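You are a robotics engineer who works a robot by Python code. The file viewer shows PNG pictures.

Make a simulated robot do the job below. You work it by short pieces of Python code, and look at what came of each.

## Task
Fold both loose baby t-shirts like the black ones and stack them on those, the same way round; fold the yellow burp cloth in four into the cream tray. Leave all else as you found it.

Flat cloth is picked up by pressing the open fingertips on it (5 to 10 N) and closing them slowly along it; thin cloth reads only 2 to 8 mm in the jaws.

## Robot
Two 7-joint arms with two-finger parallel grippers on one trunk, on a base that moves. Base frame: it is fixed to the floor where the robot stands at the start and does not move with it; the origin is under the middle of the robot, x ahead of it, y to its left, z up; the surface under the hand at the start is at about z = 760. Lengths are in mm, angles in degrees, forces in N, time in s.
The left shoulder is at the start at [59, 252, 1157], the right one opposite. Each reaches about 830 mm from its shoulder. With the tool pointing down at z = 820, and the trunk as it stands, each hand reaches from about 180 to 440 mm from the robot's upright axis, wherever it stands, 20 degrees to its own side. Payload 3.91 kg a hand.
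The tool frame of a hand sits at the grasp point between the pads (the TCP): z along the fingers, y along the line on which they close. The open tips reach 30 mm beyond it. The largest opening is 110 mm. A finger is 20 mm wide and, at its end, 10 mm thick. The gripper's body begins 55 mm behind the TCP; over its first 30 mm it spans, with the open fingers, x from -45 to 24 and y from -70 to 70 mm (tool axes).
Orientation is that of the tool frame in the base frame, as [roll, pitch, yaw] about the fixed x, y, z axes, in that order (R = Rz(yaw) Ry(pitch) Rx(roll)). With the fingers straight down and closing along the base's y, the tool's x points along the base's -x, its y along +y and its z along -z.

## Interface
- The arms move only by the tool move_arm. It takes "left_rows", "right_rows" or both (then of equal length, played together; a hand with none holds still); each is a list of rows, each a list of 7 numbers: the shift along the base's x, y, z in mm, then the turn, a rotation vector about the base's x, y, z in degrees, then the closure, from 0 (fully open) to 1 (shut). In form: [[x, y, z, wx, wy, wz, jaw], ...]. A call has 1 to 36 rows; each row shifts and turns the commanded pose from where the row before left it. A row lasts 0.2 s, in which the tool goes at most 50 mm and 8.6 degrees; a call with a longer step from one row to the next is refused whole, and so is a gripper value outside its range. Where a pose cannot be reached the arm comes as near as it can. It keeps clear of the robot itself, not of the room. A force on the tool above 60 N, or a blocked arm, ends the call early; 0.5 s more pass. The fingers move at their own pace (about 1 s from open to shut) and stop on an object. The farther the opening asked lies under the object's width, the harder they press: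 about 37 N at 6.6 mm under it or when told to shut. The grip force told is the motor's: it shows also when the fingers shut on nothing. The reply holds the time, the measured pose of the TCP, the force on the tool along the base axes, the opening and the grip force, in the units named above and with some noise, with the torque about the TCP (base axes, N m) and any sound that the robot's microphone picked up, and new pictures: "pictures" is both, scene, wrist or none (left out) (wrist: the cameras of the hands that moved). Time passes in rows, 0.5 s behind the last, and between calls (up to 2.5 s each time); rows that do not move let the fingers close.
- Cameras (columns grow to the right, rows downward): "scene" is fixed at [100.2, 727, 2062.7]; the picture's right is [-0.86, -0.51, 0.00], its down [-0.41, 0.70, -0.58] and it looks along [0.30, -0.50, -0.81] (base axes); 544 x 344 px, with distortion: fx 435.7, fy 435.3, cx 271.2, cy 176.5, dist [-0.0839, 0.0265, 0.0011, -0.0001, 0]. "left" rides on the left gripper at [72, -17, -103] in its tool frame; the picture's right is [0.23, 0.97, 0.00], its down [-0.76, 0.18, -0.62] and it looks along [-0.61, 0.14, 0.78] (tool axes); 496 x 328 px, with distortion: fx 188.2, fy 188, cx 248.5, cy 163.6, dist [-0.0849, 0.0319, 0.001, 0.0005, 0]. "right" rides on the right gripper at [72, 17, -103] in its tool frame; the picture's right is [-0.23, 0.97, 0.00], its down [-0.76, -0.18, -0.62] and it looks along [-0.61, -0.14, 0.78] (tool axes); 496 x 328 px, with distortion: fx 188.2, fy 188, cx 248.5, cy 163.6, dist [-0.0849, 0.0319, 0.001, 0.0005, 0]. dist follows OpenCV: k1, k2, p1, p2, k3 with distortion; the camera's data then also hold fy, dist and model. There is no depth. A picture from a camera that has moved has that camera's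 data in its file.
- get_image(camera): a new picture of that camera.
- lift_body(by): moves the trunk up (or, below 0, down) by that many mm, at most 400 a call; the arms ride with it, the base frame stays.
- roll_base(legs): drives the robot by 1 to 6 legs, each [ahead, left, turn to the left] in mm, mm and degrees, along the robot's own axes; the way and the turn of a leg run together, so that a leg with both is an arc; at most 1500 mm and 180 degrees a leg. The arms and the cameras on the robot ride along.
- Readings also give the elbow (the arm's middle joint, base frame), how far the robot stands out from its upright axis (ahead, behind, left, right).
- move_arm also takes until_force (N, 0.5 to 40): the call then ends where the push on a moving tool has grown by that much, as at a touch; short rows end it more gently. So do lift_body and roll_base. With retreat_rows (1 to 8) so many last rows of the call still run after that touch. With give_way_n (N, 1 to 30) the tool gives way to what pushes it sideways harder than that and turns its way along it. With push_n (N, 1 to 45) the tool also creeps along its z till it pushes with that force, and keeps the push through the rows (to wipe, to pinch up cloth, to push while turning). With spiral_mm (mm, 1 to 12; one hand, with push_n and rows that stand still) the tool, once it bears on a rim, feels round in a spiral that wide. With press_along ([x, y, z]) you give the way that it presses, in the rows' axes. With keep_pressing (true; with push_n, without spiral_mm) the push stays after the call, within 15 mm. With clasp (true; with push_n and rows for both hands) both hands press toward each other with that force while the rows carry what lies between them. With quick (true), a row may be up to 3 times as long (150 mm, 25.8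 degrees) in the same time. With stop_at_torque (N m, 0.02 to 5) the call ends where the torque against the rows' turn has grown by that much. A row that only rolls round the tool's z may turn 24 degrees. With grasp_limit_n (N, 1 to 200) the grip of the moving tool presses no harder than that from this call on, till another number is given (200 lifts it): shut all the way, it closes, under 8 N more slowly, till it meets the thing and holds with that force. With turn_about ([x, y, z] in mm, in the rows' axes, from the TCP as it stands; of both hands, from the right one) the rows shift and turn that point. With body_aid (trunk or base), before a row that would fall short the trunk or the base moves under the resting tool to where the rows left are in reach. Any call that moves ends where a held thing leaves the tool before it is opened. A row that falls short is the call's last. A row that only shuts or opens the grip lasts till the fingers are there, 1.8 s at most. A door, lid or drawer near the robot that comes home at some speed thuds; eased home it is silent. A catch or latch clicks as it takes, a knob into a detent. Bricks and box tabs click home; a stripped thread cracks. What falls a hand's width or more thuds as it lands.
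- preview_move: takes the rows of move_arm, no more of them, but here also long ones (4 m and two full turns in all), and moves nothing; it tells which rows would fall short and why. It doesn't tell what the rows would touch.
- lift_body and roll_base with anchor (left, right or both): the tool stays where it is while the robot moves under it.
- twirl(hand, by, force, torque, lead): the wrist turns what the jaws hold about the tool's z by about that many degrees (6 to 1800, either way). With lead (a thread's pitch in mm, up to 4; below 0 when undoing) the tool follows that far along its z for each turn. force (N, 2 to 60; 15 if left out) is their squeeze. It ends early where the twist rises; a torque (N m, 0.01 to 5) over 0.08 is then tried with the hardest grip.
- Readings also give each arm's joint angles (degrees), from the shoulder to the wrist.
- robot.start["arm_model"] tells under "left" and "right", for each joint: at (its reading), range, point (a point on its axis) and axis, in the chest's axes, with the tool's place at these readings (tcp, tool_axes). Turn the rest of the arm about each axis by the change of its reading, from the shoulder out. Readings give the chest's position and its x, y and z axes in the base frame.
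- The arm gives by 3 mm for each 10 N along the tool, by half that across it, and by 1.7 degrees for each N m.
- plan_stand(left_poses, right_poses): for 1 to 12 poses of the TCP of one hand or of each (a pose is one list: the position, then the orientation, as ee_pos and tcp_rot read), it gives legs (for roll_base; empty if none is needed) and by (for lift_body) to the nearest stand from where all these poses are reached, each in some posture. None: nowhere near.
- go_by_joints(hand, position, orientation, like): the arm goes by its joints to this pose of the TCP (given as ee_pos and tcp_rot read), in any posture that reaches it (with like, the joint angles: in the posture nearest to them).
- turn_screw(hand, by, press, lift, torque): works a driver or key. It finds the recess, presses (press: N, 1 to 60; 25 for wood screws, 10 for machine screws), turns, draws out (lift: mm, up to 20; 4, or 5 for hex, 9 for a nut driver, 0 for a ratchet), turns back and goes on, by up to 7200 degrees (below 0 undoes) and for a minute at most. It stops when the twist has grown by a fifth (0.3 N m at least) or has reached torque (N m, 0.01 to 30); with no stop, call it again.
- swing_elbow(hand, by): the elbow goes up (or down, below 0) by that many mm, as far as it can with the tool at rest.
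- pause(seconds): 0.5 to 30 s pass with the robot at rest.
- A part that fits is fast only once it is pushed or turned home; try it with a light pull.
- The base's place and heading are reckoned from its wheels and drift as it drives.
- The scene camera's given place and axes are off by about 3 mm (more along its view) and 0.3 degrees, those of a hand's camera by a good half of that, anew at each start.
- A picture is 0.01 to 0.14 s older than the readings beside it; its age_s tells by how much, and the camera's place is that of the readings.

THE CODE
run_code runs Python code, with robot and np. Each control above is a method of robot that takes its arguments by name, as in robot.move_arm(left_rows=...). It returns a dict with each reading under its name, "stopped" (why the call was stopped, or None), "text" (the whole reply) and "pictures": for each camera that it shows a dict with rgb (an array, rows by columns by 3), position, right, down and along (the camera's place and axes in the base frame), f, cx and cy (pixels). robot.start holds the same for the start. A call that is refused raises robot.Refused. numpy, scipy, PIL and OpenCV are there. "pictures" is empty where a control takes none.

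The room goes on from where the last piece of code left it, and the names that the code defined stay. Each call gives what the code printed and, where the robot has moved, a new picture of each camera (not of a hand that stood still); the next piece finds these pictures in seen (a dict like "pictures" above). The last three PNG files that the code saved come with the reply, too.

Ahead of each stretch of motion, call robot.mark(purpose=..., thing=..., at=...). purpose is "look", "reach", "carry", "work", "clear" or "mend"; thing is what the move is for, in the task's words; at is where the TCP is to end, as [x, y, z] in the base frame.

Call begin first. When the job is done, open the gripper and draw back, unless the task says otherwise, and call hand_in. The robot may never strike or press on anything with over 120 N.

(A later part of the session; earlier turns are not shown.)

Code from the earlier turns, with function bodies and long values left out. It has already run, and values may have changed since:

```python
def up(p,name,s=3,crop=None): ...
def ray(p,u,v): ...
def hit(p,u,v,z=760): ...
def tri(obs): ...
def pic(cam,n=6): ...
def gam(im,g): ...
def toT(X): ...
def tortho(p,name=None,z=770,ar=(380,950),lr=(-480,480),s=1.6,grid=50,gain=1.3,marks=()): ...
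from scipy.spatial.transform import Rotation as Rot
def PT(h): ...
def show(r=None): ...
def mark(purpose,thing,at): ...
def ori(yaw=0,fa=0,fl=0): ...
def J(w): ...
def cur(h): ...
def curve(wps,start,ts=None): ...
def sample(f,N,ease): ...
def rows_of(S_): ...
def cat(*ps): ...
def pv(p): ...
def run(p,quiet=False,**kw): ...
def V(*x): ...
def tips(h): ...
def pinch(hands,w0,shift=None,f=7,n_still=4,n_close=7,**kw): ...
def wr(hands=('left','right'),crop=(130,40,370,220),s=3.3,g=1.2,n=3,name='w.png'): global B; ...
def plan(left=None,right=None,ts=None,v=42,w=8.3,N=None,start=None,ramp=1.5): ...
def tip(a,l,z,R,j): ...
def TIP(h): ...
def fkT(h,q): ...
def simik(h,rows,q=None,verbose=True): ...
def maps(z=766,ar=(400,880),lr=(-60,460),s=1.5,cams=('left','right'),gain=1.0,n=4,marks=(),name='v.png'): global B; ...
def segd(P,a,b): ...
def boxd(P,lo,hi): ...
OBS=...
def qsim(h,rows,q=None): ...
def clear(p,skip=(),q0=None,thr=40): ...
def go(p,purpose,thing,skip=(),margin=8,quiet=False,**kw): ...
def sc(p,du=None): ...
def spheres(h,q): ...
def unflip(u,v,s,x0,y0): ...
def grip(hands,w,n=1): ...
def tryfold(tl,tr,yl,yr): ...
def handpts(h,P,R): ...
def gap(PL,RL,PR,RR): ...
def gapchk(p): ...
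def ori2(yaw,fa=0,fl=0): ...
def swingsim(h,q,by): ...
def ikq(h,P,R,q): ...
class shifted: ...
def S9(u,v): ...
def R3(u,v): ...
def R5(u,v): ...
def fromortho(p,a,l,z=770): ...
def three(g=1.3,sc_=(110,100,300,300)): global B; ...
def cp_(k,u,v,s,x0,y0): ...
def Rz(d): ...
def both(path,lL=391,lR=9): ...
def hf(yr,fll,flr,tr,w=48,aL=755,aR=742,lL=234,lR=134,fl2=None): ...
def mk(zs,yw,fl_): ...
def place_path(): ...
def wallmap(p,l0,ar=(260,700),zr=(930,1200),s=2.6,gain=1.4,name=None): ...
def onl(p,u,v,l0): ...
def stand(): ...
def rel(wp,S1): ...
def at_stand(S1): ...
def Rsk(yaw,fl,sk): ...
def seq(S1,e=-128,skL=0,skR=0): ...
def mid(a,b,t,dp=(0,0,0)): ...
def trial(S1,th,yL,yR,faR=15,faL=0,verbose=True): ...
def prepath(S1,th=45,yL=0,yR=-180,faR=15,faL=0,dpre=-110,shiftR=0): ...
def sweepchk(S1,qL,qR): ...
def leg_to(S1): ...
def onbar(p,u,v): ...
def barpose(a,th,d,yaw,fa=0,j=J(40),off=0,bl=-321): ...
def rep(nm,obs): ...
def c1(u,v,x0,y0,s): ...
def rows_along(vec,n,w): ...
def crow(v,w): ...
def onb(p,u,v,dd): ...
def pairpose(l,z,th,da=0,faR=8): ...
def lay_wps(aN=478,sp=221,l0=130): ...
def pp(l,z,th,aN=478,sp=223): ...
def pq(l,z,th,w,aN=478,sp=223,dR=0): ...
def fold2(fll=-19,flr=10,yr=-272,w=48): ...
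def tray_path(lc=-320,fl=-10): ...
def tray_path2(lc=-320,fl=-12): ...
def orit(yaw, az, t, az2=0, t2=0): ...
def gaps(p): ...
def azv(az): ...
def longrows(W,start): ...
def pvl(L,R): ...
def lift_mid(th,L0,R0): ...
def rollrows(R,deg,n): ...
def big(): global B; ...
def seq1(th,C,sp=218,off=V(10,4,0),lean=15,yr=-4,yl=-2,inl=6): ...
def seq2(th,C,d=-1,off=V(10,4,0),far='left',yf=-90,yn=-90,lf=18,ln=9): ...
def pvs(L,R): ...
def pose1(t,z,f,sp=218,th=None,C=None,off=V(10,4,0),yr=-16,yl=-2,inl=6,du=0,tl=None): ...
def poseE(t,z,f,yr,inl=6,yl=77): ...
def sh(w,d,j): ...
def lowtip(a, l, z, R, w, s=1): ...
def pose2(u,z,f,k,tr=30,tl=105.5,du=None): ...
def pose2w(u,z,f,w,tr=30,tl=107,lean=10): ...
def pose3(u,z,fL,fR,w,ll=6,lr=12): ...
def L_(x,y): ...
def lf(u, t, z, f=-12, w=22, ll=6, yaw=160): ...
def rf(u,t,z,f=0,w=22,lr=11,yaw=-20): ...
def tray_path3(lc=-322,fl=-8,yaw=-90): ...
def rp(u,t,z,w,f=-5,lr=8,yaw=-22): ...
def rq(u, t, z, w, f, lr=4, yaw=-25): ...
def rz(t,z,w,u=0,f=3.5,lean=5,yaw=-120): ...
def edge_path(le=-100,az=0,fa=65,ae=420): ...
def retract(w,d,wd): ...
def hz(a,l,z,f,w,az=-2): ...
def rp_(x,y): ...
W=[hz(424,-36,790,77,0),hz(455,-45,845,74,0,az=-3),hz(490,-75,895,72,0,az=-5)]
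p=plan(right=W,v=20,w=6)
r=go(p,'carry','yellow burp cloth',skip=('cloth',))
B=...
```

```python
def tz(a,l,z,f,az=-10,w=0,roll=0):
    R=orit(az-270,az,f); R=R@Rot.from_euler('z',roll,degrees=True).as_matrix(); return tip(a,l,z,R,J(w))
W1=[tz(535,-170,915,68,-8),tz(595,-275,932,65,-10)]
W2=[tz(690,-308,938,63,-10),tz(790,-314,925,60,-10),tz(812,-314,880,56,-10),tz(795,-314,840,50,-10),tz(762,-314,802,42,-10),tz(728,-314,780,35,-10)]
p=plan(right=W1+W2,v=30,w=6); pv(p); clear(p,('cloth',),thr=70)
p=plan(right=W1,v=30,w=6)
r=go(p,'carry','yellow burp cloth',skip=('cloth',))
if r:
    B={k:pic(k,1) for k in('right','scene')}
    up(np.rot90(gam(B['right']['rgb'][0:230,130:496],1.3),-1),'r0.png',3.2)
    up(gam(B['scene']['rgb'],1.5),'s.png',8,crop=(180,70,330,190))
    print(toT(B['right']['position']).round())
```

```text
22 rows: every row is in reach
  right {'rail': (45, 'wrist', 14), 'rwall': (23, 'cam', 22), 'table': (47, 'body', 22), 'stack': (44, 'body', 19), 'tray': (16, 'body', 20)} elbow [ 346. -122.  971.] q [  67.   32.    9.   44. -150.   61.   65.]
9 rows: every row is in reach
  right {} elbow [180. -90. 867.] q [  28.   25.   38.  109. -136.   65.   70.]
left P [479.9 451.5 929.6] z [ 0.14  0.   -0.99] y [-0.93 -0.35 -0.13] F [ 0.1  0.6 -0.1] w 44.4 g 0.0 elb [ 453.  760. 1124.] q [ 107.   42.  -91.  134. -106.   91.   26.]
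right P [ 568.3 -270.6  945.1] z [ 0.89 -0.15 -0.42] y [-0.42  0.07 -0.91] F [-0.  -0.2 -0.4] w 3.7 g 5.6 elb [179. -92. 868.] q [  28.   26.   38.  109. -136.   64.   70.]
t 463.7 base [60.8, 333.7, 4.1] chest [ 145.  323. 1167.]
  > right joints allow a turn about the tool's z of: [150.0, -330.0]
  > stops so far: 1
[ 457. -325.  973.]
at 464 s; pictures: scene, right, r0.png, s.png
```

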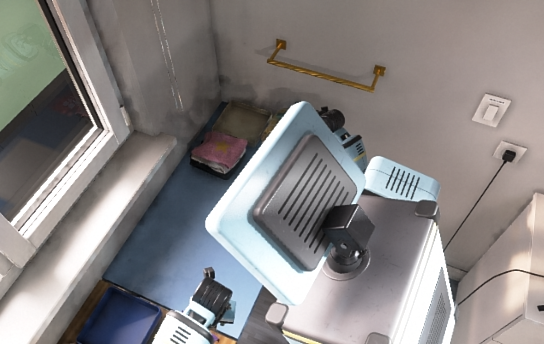

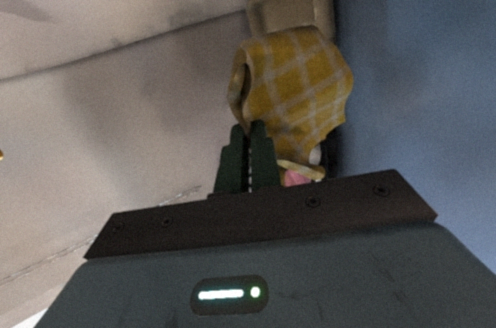

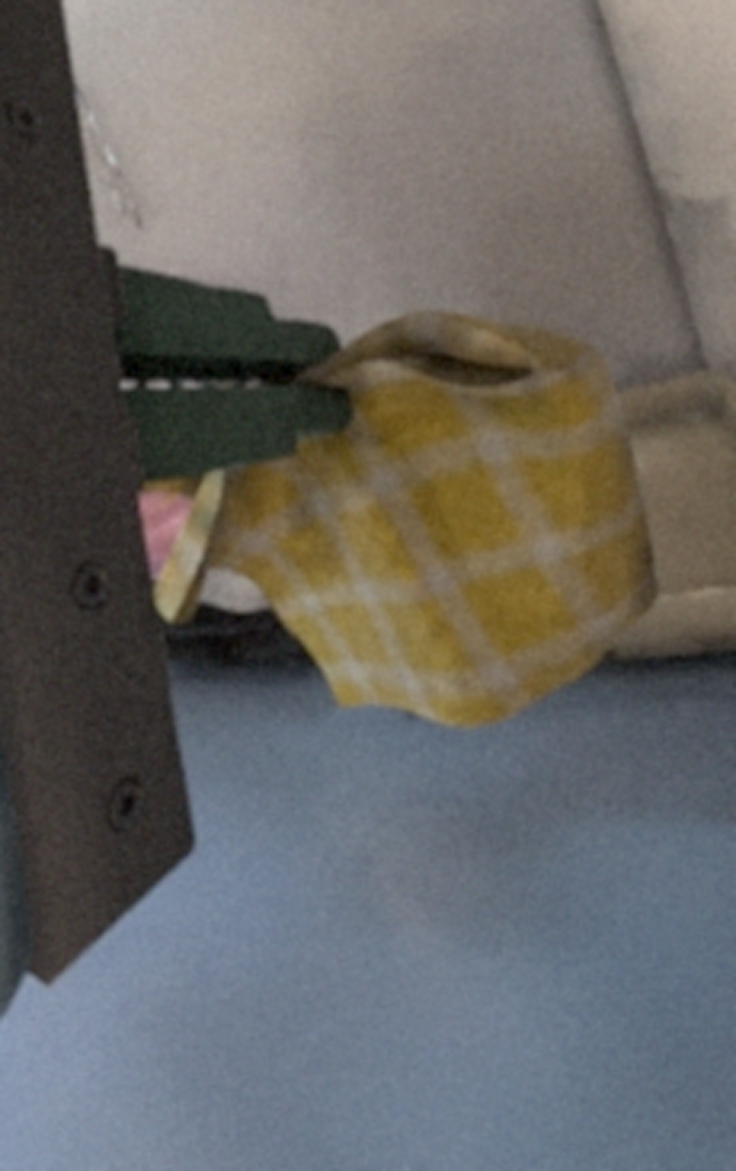

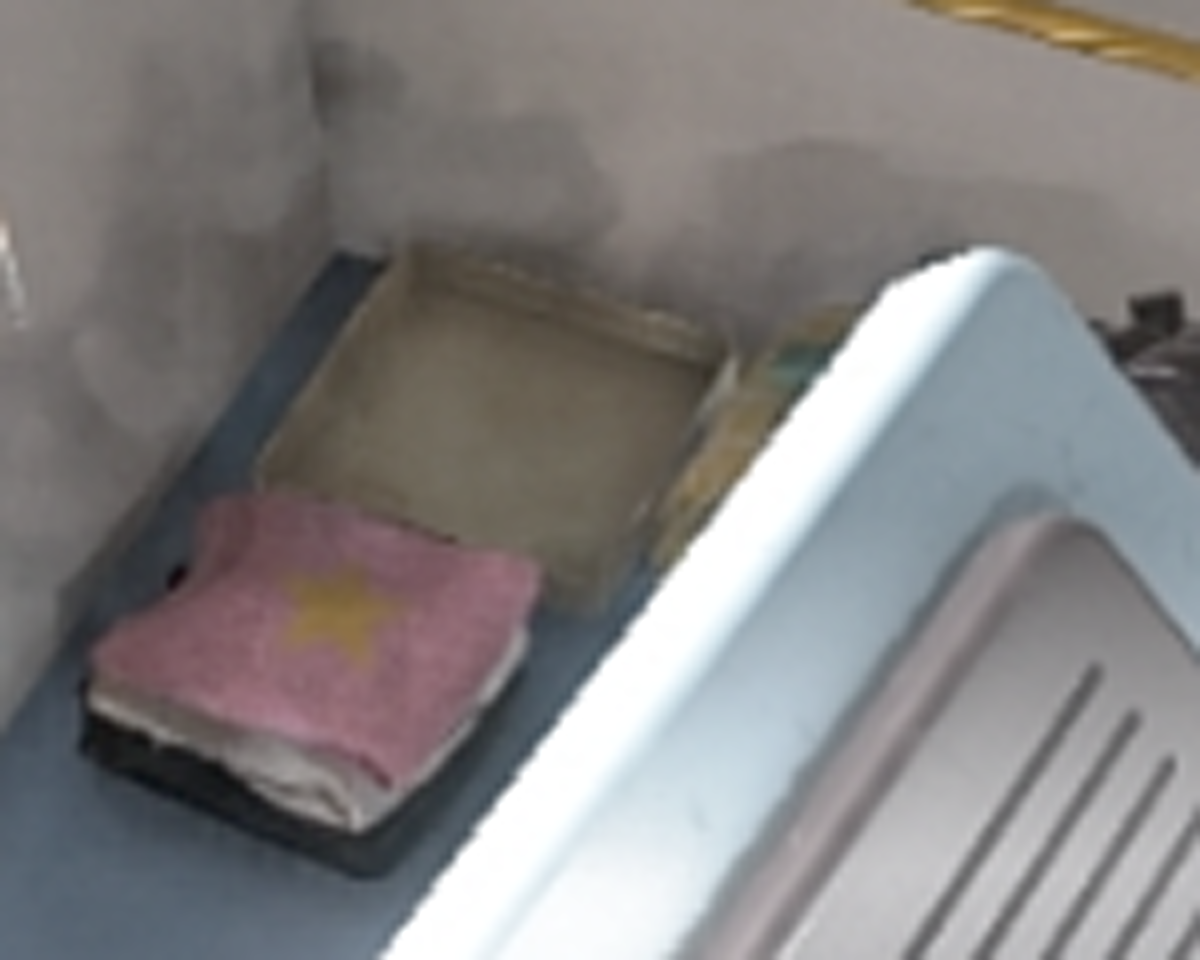

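```python
B={k:pic(k,8) for k in('right','scene')}
S_=sc(B['scene'])
def sp_(x,y): return (180+x/8,70+y/8)
for nm,x,y in[('far-right',415,243),('near-right',740,340),('near-left',603,575),('far-left',255,470)]:
    print(nm,[toT(hit(S_,*sp_(x,y),z)).round().tolist() for z in(795,805)])
print('base near-left',toT(hit(S_,*sp_(600,615),759)).round(),'table corner',toT(hit(S_,*sp_(338,255),759)).round())
print('tip in scene',toT(hit(S_,*sp_(778,368),TIP('right')[2]+8)).round(),TIP('right').round())
def rr(x,y): return (130+y/3.2,229-x/3.2)
for nm,x,y,zs in[('base',690,655,(756,759)),('near rim',700,592,(790,795,805)),('far rim',680,378,(790,795,805)),('far floor',680,422,(760,764)),('wall corner',700,360,(760,800))]:
    print(nm,[toT(hit(B['right'],*rr(x,y),z)).round().tolist() for z in zs])
for nm,x,y in[('low',460,725),('low right',652,600),('low left',338,705),('closed corner',600,350),('tube end',175,620)]:
    o,d=ray(B['right'],*rr(x,y)); o=toT(o); d=toT(d)
    print(nm,[(o+d*(a-o[0])/d[0]).round().tolist() for a in(580,600,620,640)])
up(np.rot90(gam(B['right']['rgb'][0:230,130:496],1.5),-1),'r0.png',3.2)
up(gam(B['scene']['rgb'],1.7),'s.png',8,crop=(180,70,330,190))
```

```text
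far-right [[852.0, -423.0, 795.0], [847.0, -414.0, 805.0]]
near-right [[671.0, -424.0, 795.0], [667.0, -415.0, 805.0]]
near-left [[671.0, -256.0, 795.0], [668.0, -248.0, 805.0]]
far-left [[856.0, -251.0, 795.0], [850.0, -244.0, 805.0]]
base near-left [ 676. -260.  759.] table corner [ 905. -432.  759.]
tip in scene [ 595. -284.  940.] [ 595. -275.  932.]
base [[672.0, -345.0, 756.0], [669.0, -345.0, 759.0]]
near rim [[666.0, -353.0, 790.0], [660.0, -352.0, 795.0], [649.0, -351.0, 805.0]]
far rim [[839.0, -396.0, 790.0], [829.0, -394.0, 795.0], [808.0, -390.0, 805.0]]
far floor [[844.0, -391.0, 760.0], [836.0, -390.0, 764.0]]
wall corner [[922.0, -426.0, 760.0], [834.0, -407.0, 800.0]]
low [[580.0, -281.0, 831.0], [600.0, -274.0, 808.0], [620.0, -266.0, 785.0], [640.0, -259.0, 762.0]]
low right [[580.0, -333.0, 864.0], [600.0, -334.0, 847.0], [620.0, -335.0, 829.0], [640.0, -336.0, 812.0]]
low left [[580.0, -249.0, 840.0], [600.0, -237.0, 819.0], [620.0, -225.0, 798.0], [640.0, -212.0, 776.0]]
closed corner [[580.0, -337.0, 924.0], [600.0, -339.0, 916.0], [620.0, -341.0, 908.0], [640.0, -342.0, 900.0]]
tube end [[580.0, -211.0, 877.0], [600.0, -193.0, 862.0], [620.0, -174.0, 846.0], [640.0, -156.0, 831.0]]
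at 465 s; pictures: r0.png, s.png
```

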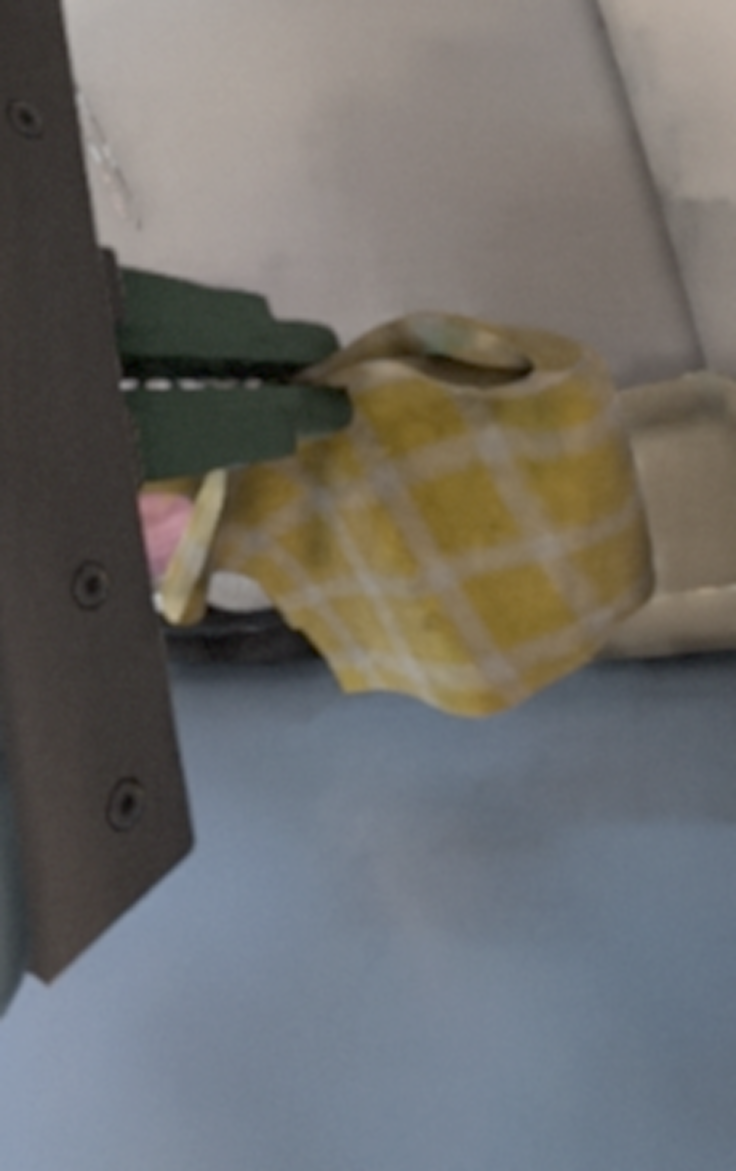

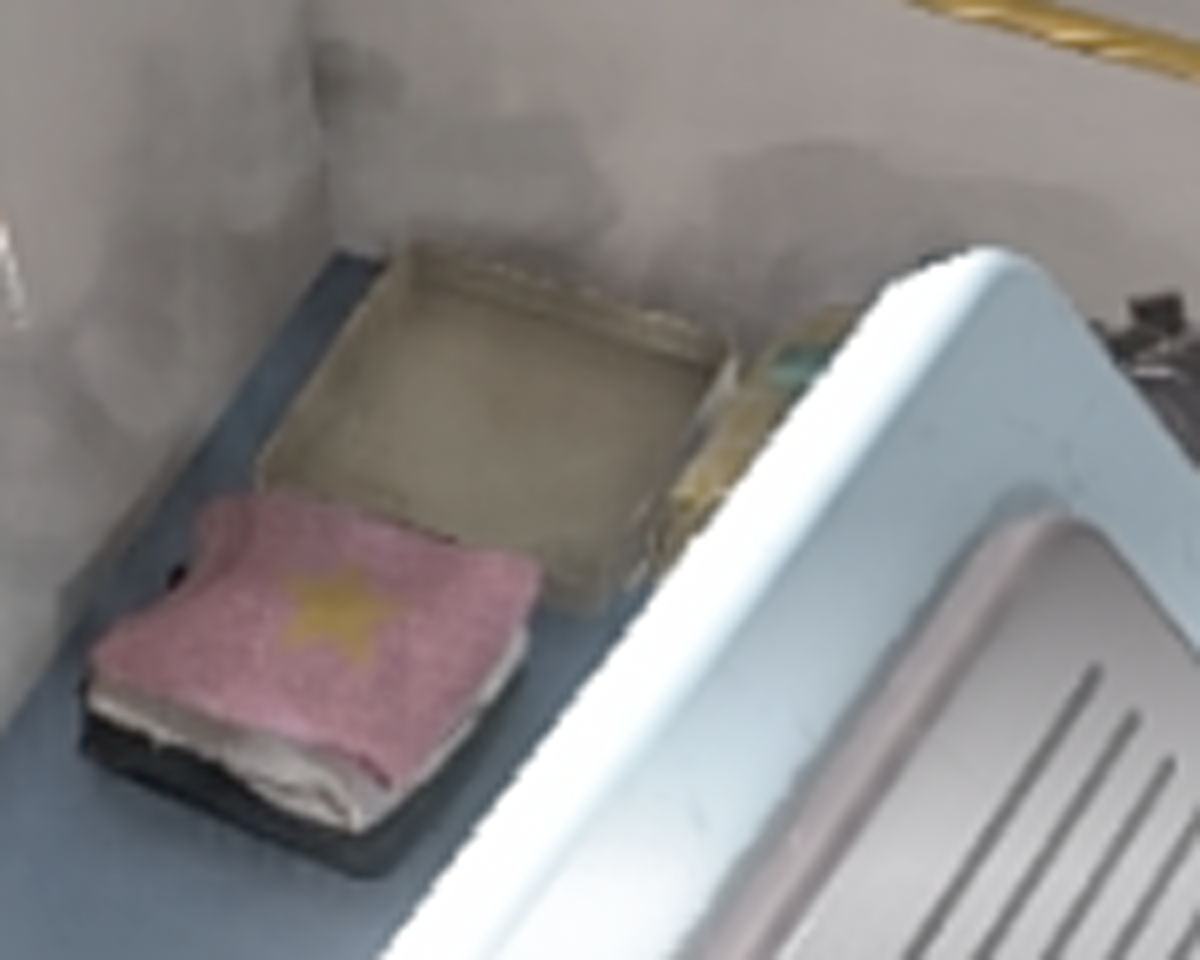

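```python
OBS['tray']=lambda P:np.minimum.reduce([segd(P,(668,-248,787),(668,-416,787)),segd(P,(668,-248,787),(845,-248,787)),segd(P,(668,-416,787),(845,-416,787))])-4
def ty(a,l,z,f,az=-10,lean=0,w=0):
    R=Rot.from_rotvec([-lean,0,0],degrees=True).as_matrix()@orit(az-270,az,f); return tip(a,l,z,R,J(w))
WA=[ty(690,-314,938,63),ty(785,-325,925,59,lean=2),ty(814,-325,895,54,lean=3),ty(797,-325,870,47,lean=4),ty(774,-325,843,41,lean=5),ty(758,-325,824,38,lean=6)]
WB=[ty(735,-325,798,35,lean=6),ty(719,-325,781,34,lean=6),ty(710,-325,773,34,lean=6)]
p=plan(right=WA+WB,v=24,w=5); pv(p); clear(p,('cloth',),thr=70)
p=cat(plan(right=WA[:3],v=28,w=5),plan(right=WA[3:],start={'right':WA[2]},v=16,w=4,ramp=1.0))
r=go(p,'carry','yellow burp cloth',skip=('cloth',))
if r:
    B={k:pic(k,3) for k in('right','scene')}
    up(np.rot90(gam(B['right']['rgb'][0:230,130:496],1.5),-1),'r0.png',3.2)
    up(gam(B['scene']['rgb'],1.7),'s.png',8,crop=(180,70,330,190))
```

```text
18 rows: every row is in reach
  right {'rail': (40, 'wrist', 8), 'rwall': (20, 'cam', 9), 'table': (39, 'body', 18), 'stack': (53, 'body', 14), 'tray': (32, 'body', 17)} elbow [ 326. -124.  954.] q [  61.   33.    9.   51. -153.   60.   67.]
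18 rows: every row is in reach
  right {'rwall': (20, 'cam', 9)} elbow [ 363. -121.  989.] q [  72.   32.    7.   43. -154.   58.   65.]
left P [479.9 451.5 929.6] z [ 0.14  0.   -0.99] y [-0.93 -0.35 -0.13] F [0.4 0.4 0.2] w 44.4 g 0.1 elb [ 453.  760. 1124.] q [ 107.   42.  -91.  134. -106.   91.   26.]
right P [ 739.7 -318.4  846.3] z [ 0.6  -0.19 -0.78] y [-0.78  0.07 -0.62] F [ 0.4 -0.1 -0.4] w 3.7 g 6.1 elb [ 353. -137.  997.] q [  72.   36.   -6.   44. -145.   56.   71.]
t 469.2 base [60.8, 333.7, 4.1] chest [ 145.  323. 1168.]
  > right joints allow a turn about the tool's z of: [110.0, -260.0]
  > stops so far: 1
at 469 s; pictures: scene, right, r0.png, s.png
```

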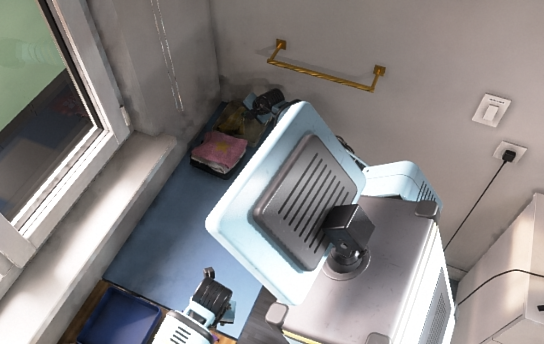

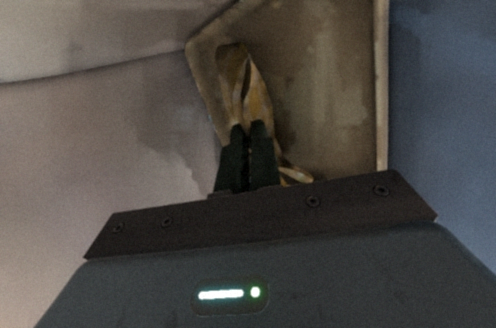

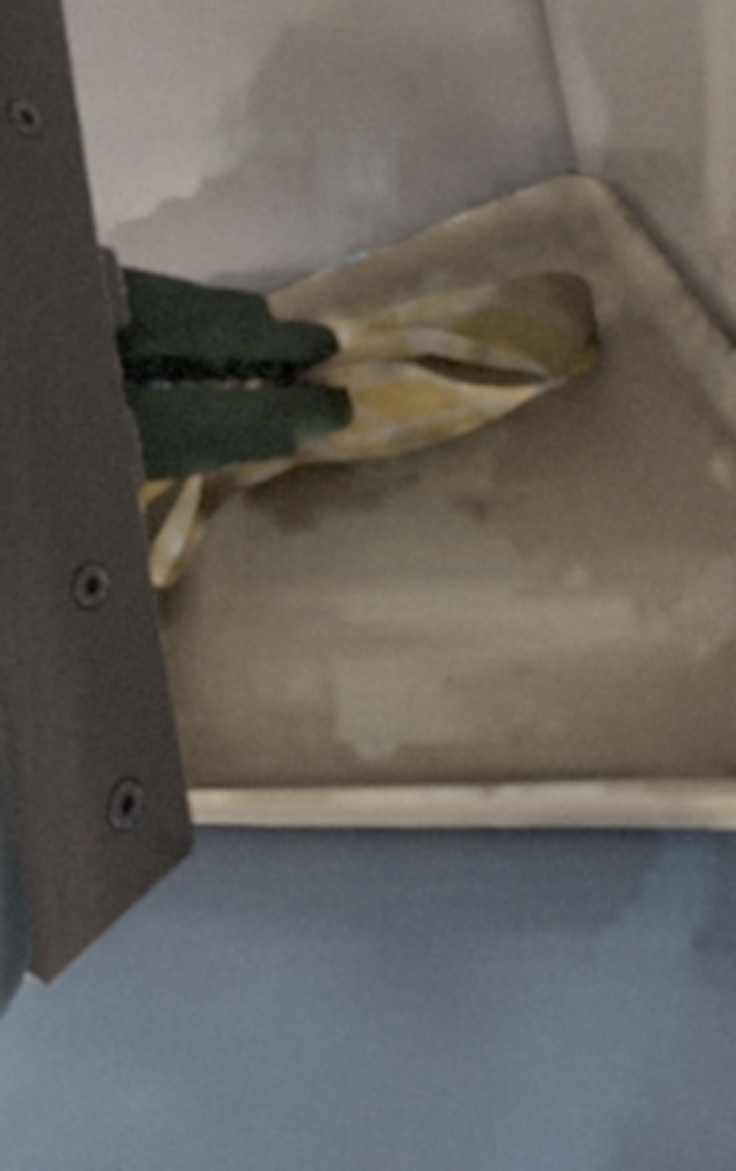

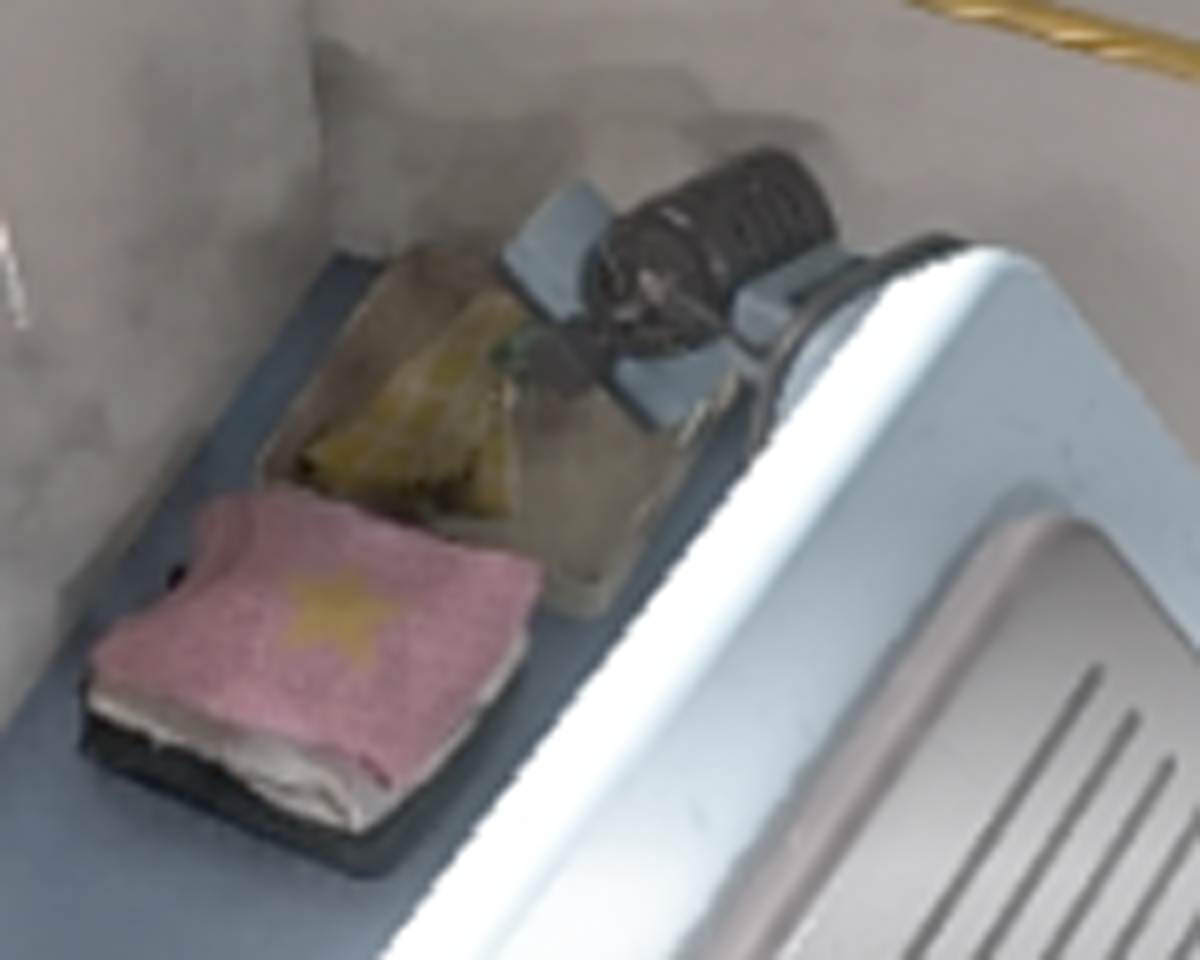

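```python
B={k:pic(k,10) for k in('right','scene')}; S_=sc(B['scene'])
print(toT(B['right']['position']).round(),TIP('right').round())
for nm,x,y,zs in[('near rim outer',450,828,(757,785,790)),('near rim inner',450,786,(785,790)),('far-right corner',590,175,(785,790)),('right rim',730,345,(785,790)),('far rim',300,292,(785,790)),('far-right of packet',585,280,(762,770)),('closed corner',595,360,(790,800,810)),('tube end',160,585,(765,775,785))]:
    print(nm,[toT(hit(B['right'],*rr(x,y),z)).round().tolist() for z in zs])
for nm,x,y,z in[('far-left',305,462,765),('tube end',520,510,775)]:
    print(nm,toT(hit(S_,*sp_(x,y),z)).round())
X,e=tri([(B['right'],*rr(160,585)),(S_,*sp_(520,510))]); print(toT(X).round(),e)
up(np.rot90(gam(B['right']['rgb'][0:200,170:400],1.8),-1),'r0.png',5)
up(gam(B['scene']['rgb'],1.9),'s.png',13,crop=(200,85,285,155))
```

```text
[ 651. -369.  924.] [ 758. -324.  823.]
near rim outer [[673.0, -329.0, 757.0], [669.0, -336.0, 785.0], [669.0, -337.0, 790.0]]
near rim inner [[676.0, -337.0, 785.0], [675.0, -338.0, 790.0]]
far-right corner [[851.0, -415.0, 785.0], [844.0, -413.0, 790.0]]
right rim [[764.0, -418.0, 785.0], [760.0, -416.0, 790.0]]
far rim [[848.0, -305.0, 785.0], [841.0, -307.0, 790.0]]
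far-right of packet [[827.0, -402.0, 762.0], [818.0, -400.0, 770.0]]
closed corner [[767.0, -390.0, 790.0], [758.0, -388.0, 800.0], [749.0, -386.0, 810.0]]
tube end [[742.0, -242.0, 765.0], [736.0, -250.0, 775.0], [730.0, -258.0, 785.0]]
far-left [ 850. -289.  765.]
tube end [ 733. -293.  775.]
[ 721. -272.  803.] [0.8, 0.8]
at 469 s; pictures: r0.png, s.png
```

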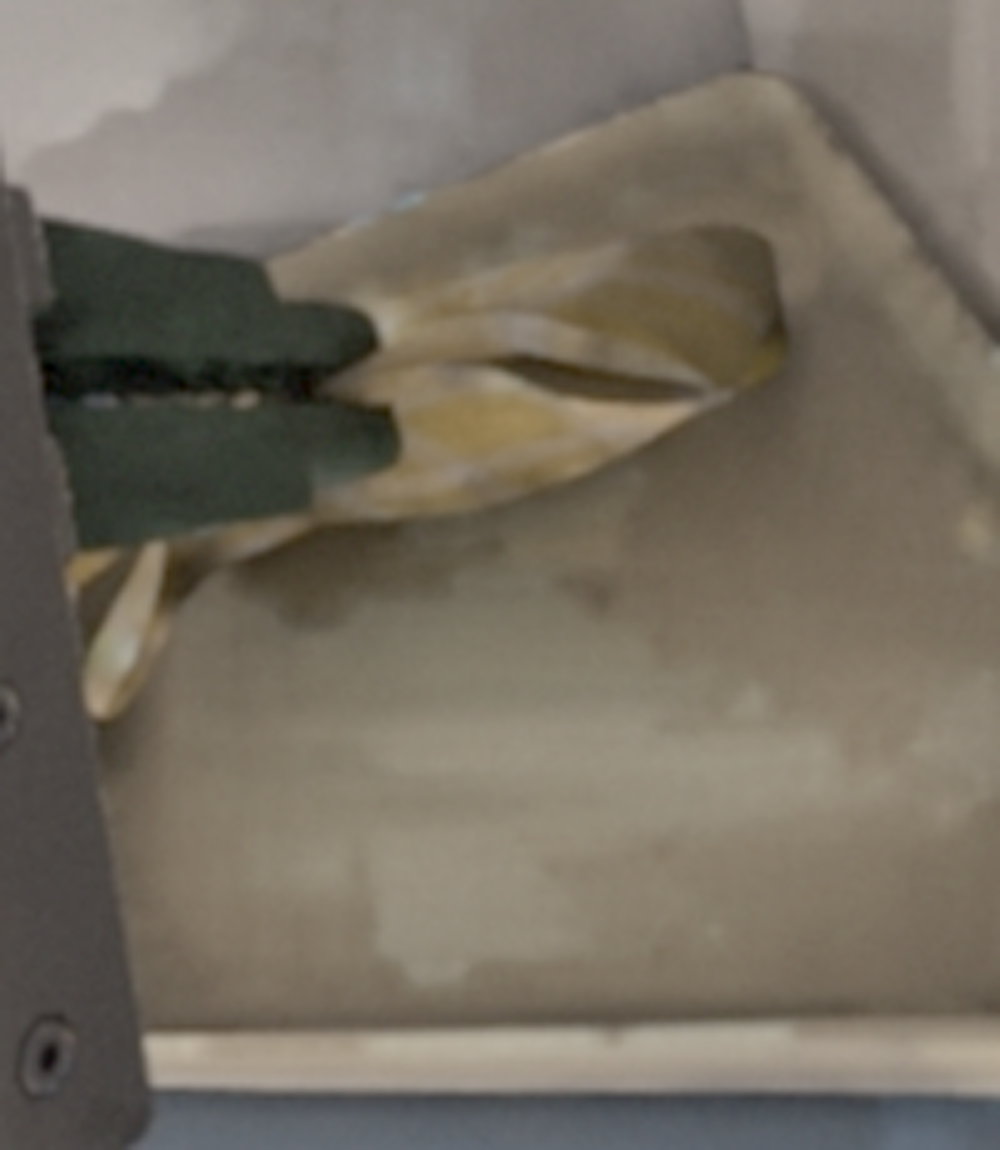

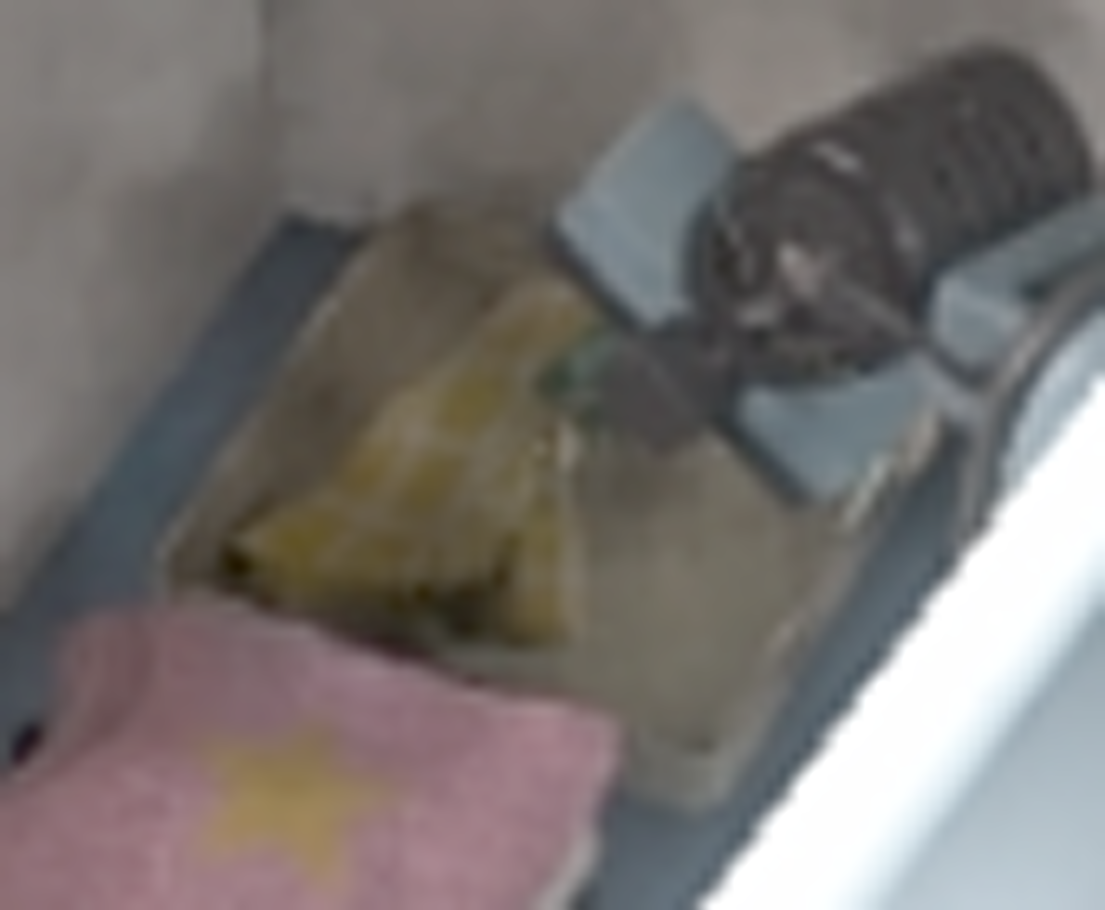

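```python
WB=[ty(738,-326,800,34,lean=6),ty(723,-327,782,31,lean=6),ty(715,-327,772,30,lean=6)]
pa=plan(right=WB,v=14,w=4)
P_,R_,_=WB[-1]; upv=-R_[:,1]; ax=R_[:,2]
W=[(P_+upv*2,R_,J(8)),(P_+upv*4,R_,J(14)),(P_+upv*4-ax*8,R_,J(14)),(P_+upv*4-ax*20,R_,J(14)),(P_+upv*4-ax*40,R_,J(16)),(P_+upv*6-ax*62+V(0,4,0),R_,J(20))]
pb={'right_rows':longrows(W,WB[-1])}
r=go(cat(pa,pb),'carry','yellow burp cloth',skip=('cloth',))
if r:
    B={k:pic(k,8) for k in('right','scene')}
    up(np.rot90(gam(B['right']['rgb'][0:200,140:370],1.7),-1),'r0.png',5)
    up(gam(B['scene']['rgb'],1.9),'s.png',13,crop=(200,85,285,155))
    tortho(B['right'],'v.png',z=768,ar=(640,880),lr=(-440,-200),s=3.5,gain=1.7)
```

```text
12 rows: every row is in reach
  right {'rwall': (20, 'cam', 8), 'tray': (30, 'body', 8)} elbow [ 297. -162.  971.] q [  59.   42.   -3.   65. -144.   71.   80.]
left P [480.1 451.5 929.5] z [ 0.14  0.   -0.99] y [-0.93 -0.35 -0.13] F [0.3 0.4 0.1] w 44.4 g 0.0 elb [ 453.  760. 1124.] q [ 107.   42.  -91.  134. -106.   91.   26.]
right P [ 674.5 -308.2  853.7] z [ 0.5  -0.18 -0.85] y [-0.85  0.1  -0.52] F [ 0.2 -0.4 -0.1] w 20.0 g 0.1 elb [ 295. -165.  973.] q [  58.   43.   -4.   65. -143.   70.   81.]
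t 472.4 base [60.8, 333.7, 4.1] chest [ 145.  323. 1168.]
  > right joints allow a turn about the tool's z of: [100.0, -270.0]
  > stops so far: 1
at 472 s; pictures: scene, right, r0.png, s.png, v.png
```

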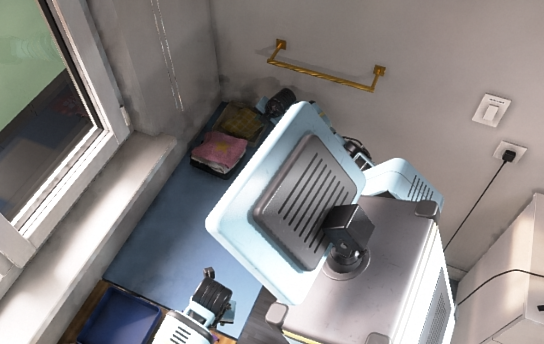

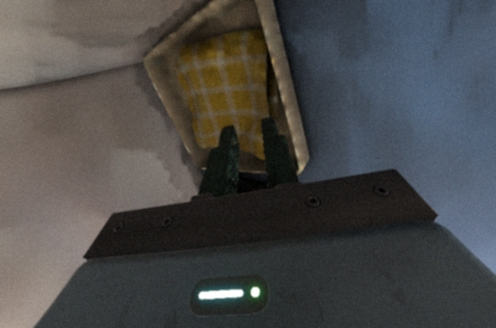

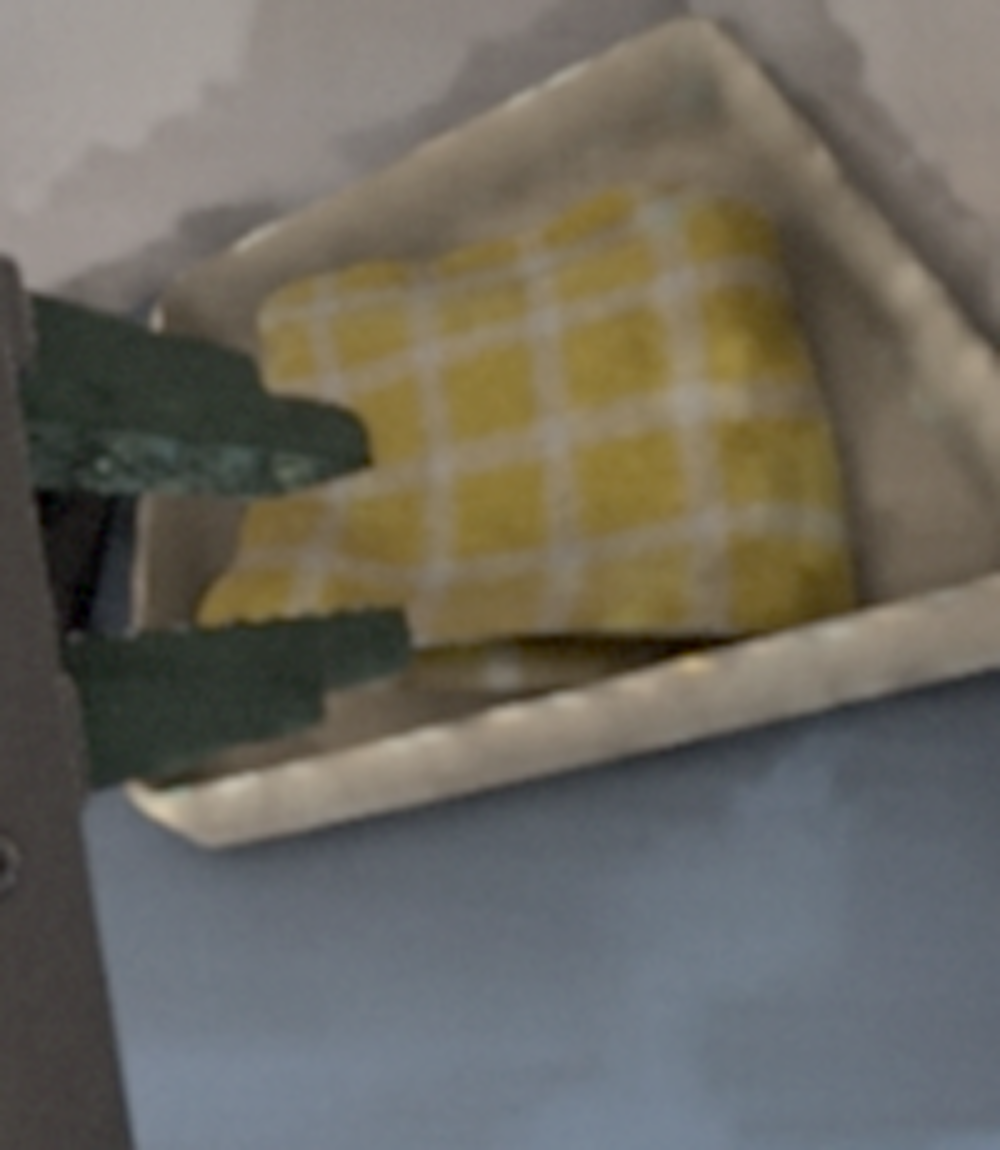

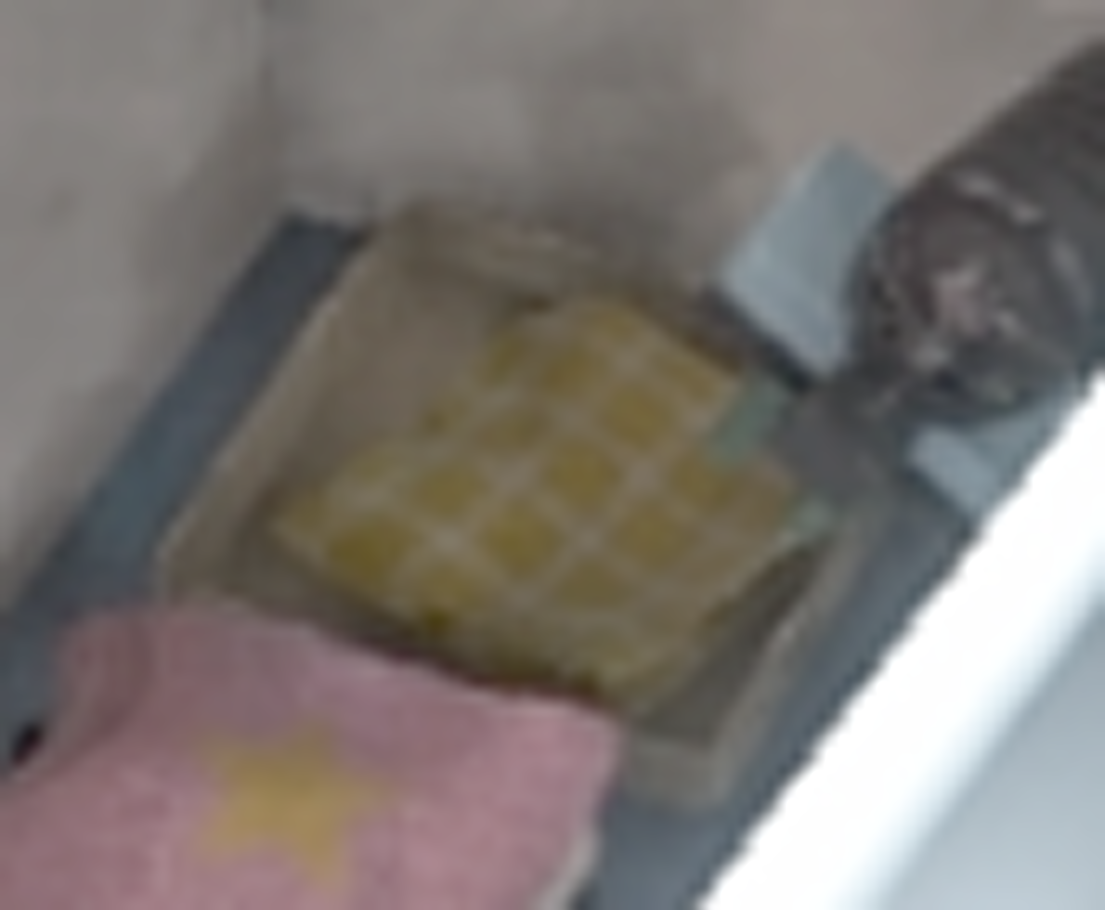

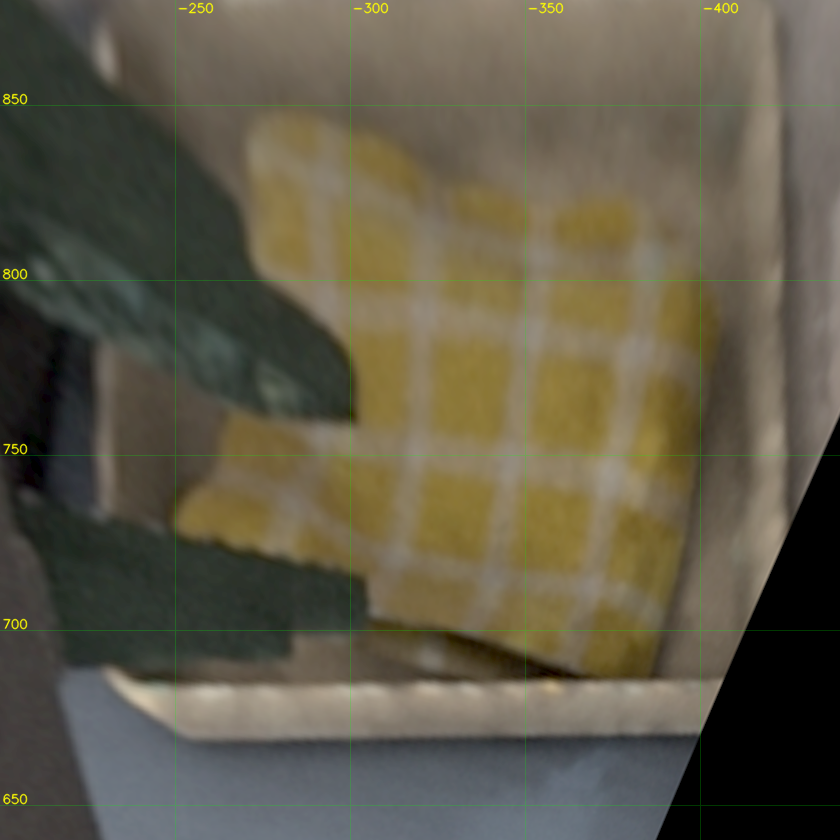

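```python
W=[ty(660,-298,868,32,lean=5,w=40),ty(590,-262,895,38,az=-8,lean=2,w=80)]
p=plan(right=W,v=32,w=6)
r=go(p,'clear','yellow burp cloth',skip=('cloth',))
if r:
    B={k:pic(k,12) for k in('right','scene')}
    up(np.rot90(gam(B['right']['rgb'][0:200,140:340],1.6),-1),'r0.png',5.5)
    up(gam(B['scene']['rgb'],1.8),'s.png',11,crop=(180,90,285,190))
    tortho(B['right'],'v.png',z=770,ar=(640,880),lr=(-440,-200),s=3.5,gain=1.6)
```

```text
6 rows: every row is in reach
  right {'rwall': (35, 'cam', 1)} elbow [ 174. -190.  951.] q [  28.   49.   18.  103. -133.   78.   92.]
left P [480.  451.6 929.5] z [ 0.14  0.   -0.99] y [-0.93 -0.35 -0.13] F [0.5 0.4 0.2] w 44.4 g 0.0 elb [ 454.  759. 1124.] q [ 107.   42.  -91.  134. -106.   91.   26.]
right P [ 571.9 -257.6  918.5] z [ 0.61 -0.12 -0.79] y [-0.78  0.09 -0.62] F [ 0.3 -0.4  0. ] w 80.3 g 0.1 elb [ 178. -184.  945.] q [  29.   48.   18.  103. -134.   79.   91.]
t 474.0 base [60.8, 333.7, 4.1] chest [ 145.  323. 1167.]
  > right joints allow a turn about the tool's z of: [110.0, -290.0]
  > stops so far: 1
at 474 s; pictures: scene, right, r0.png, s.png, v.png
```

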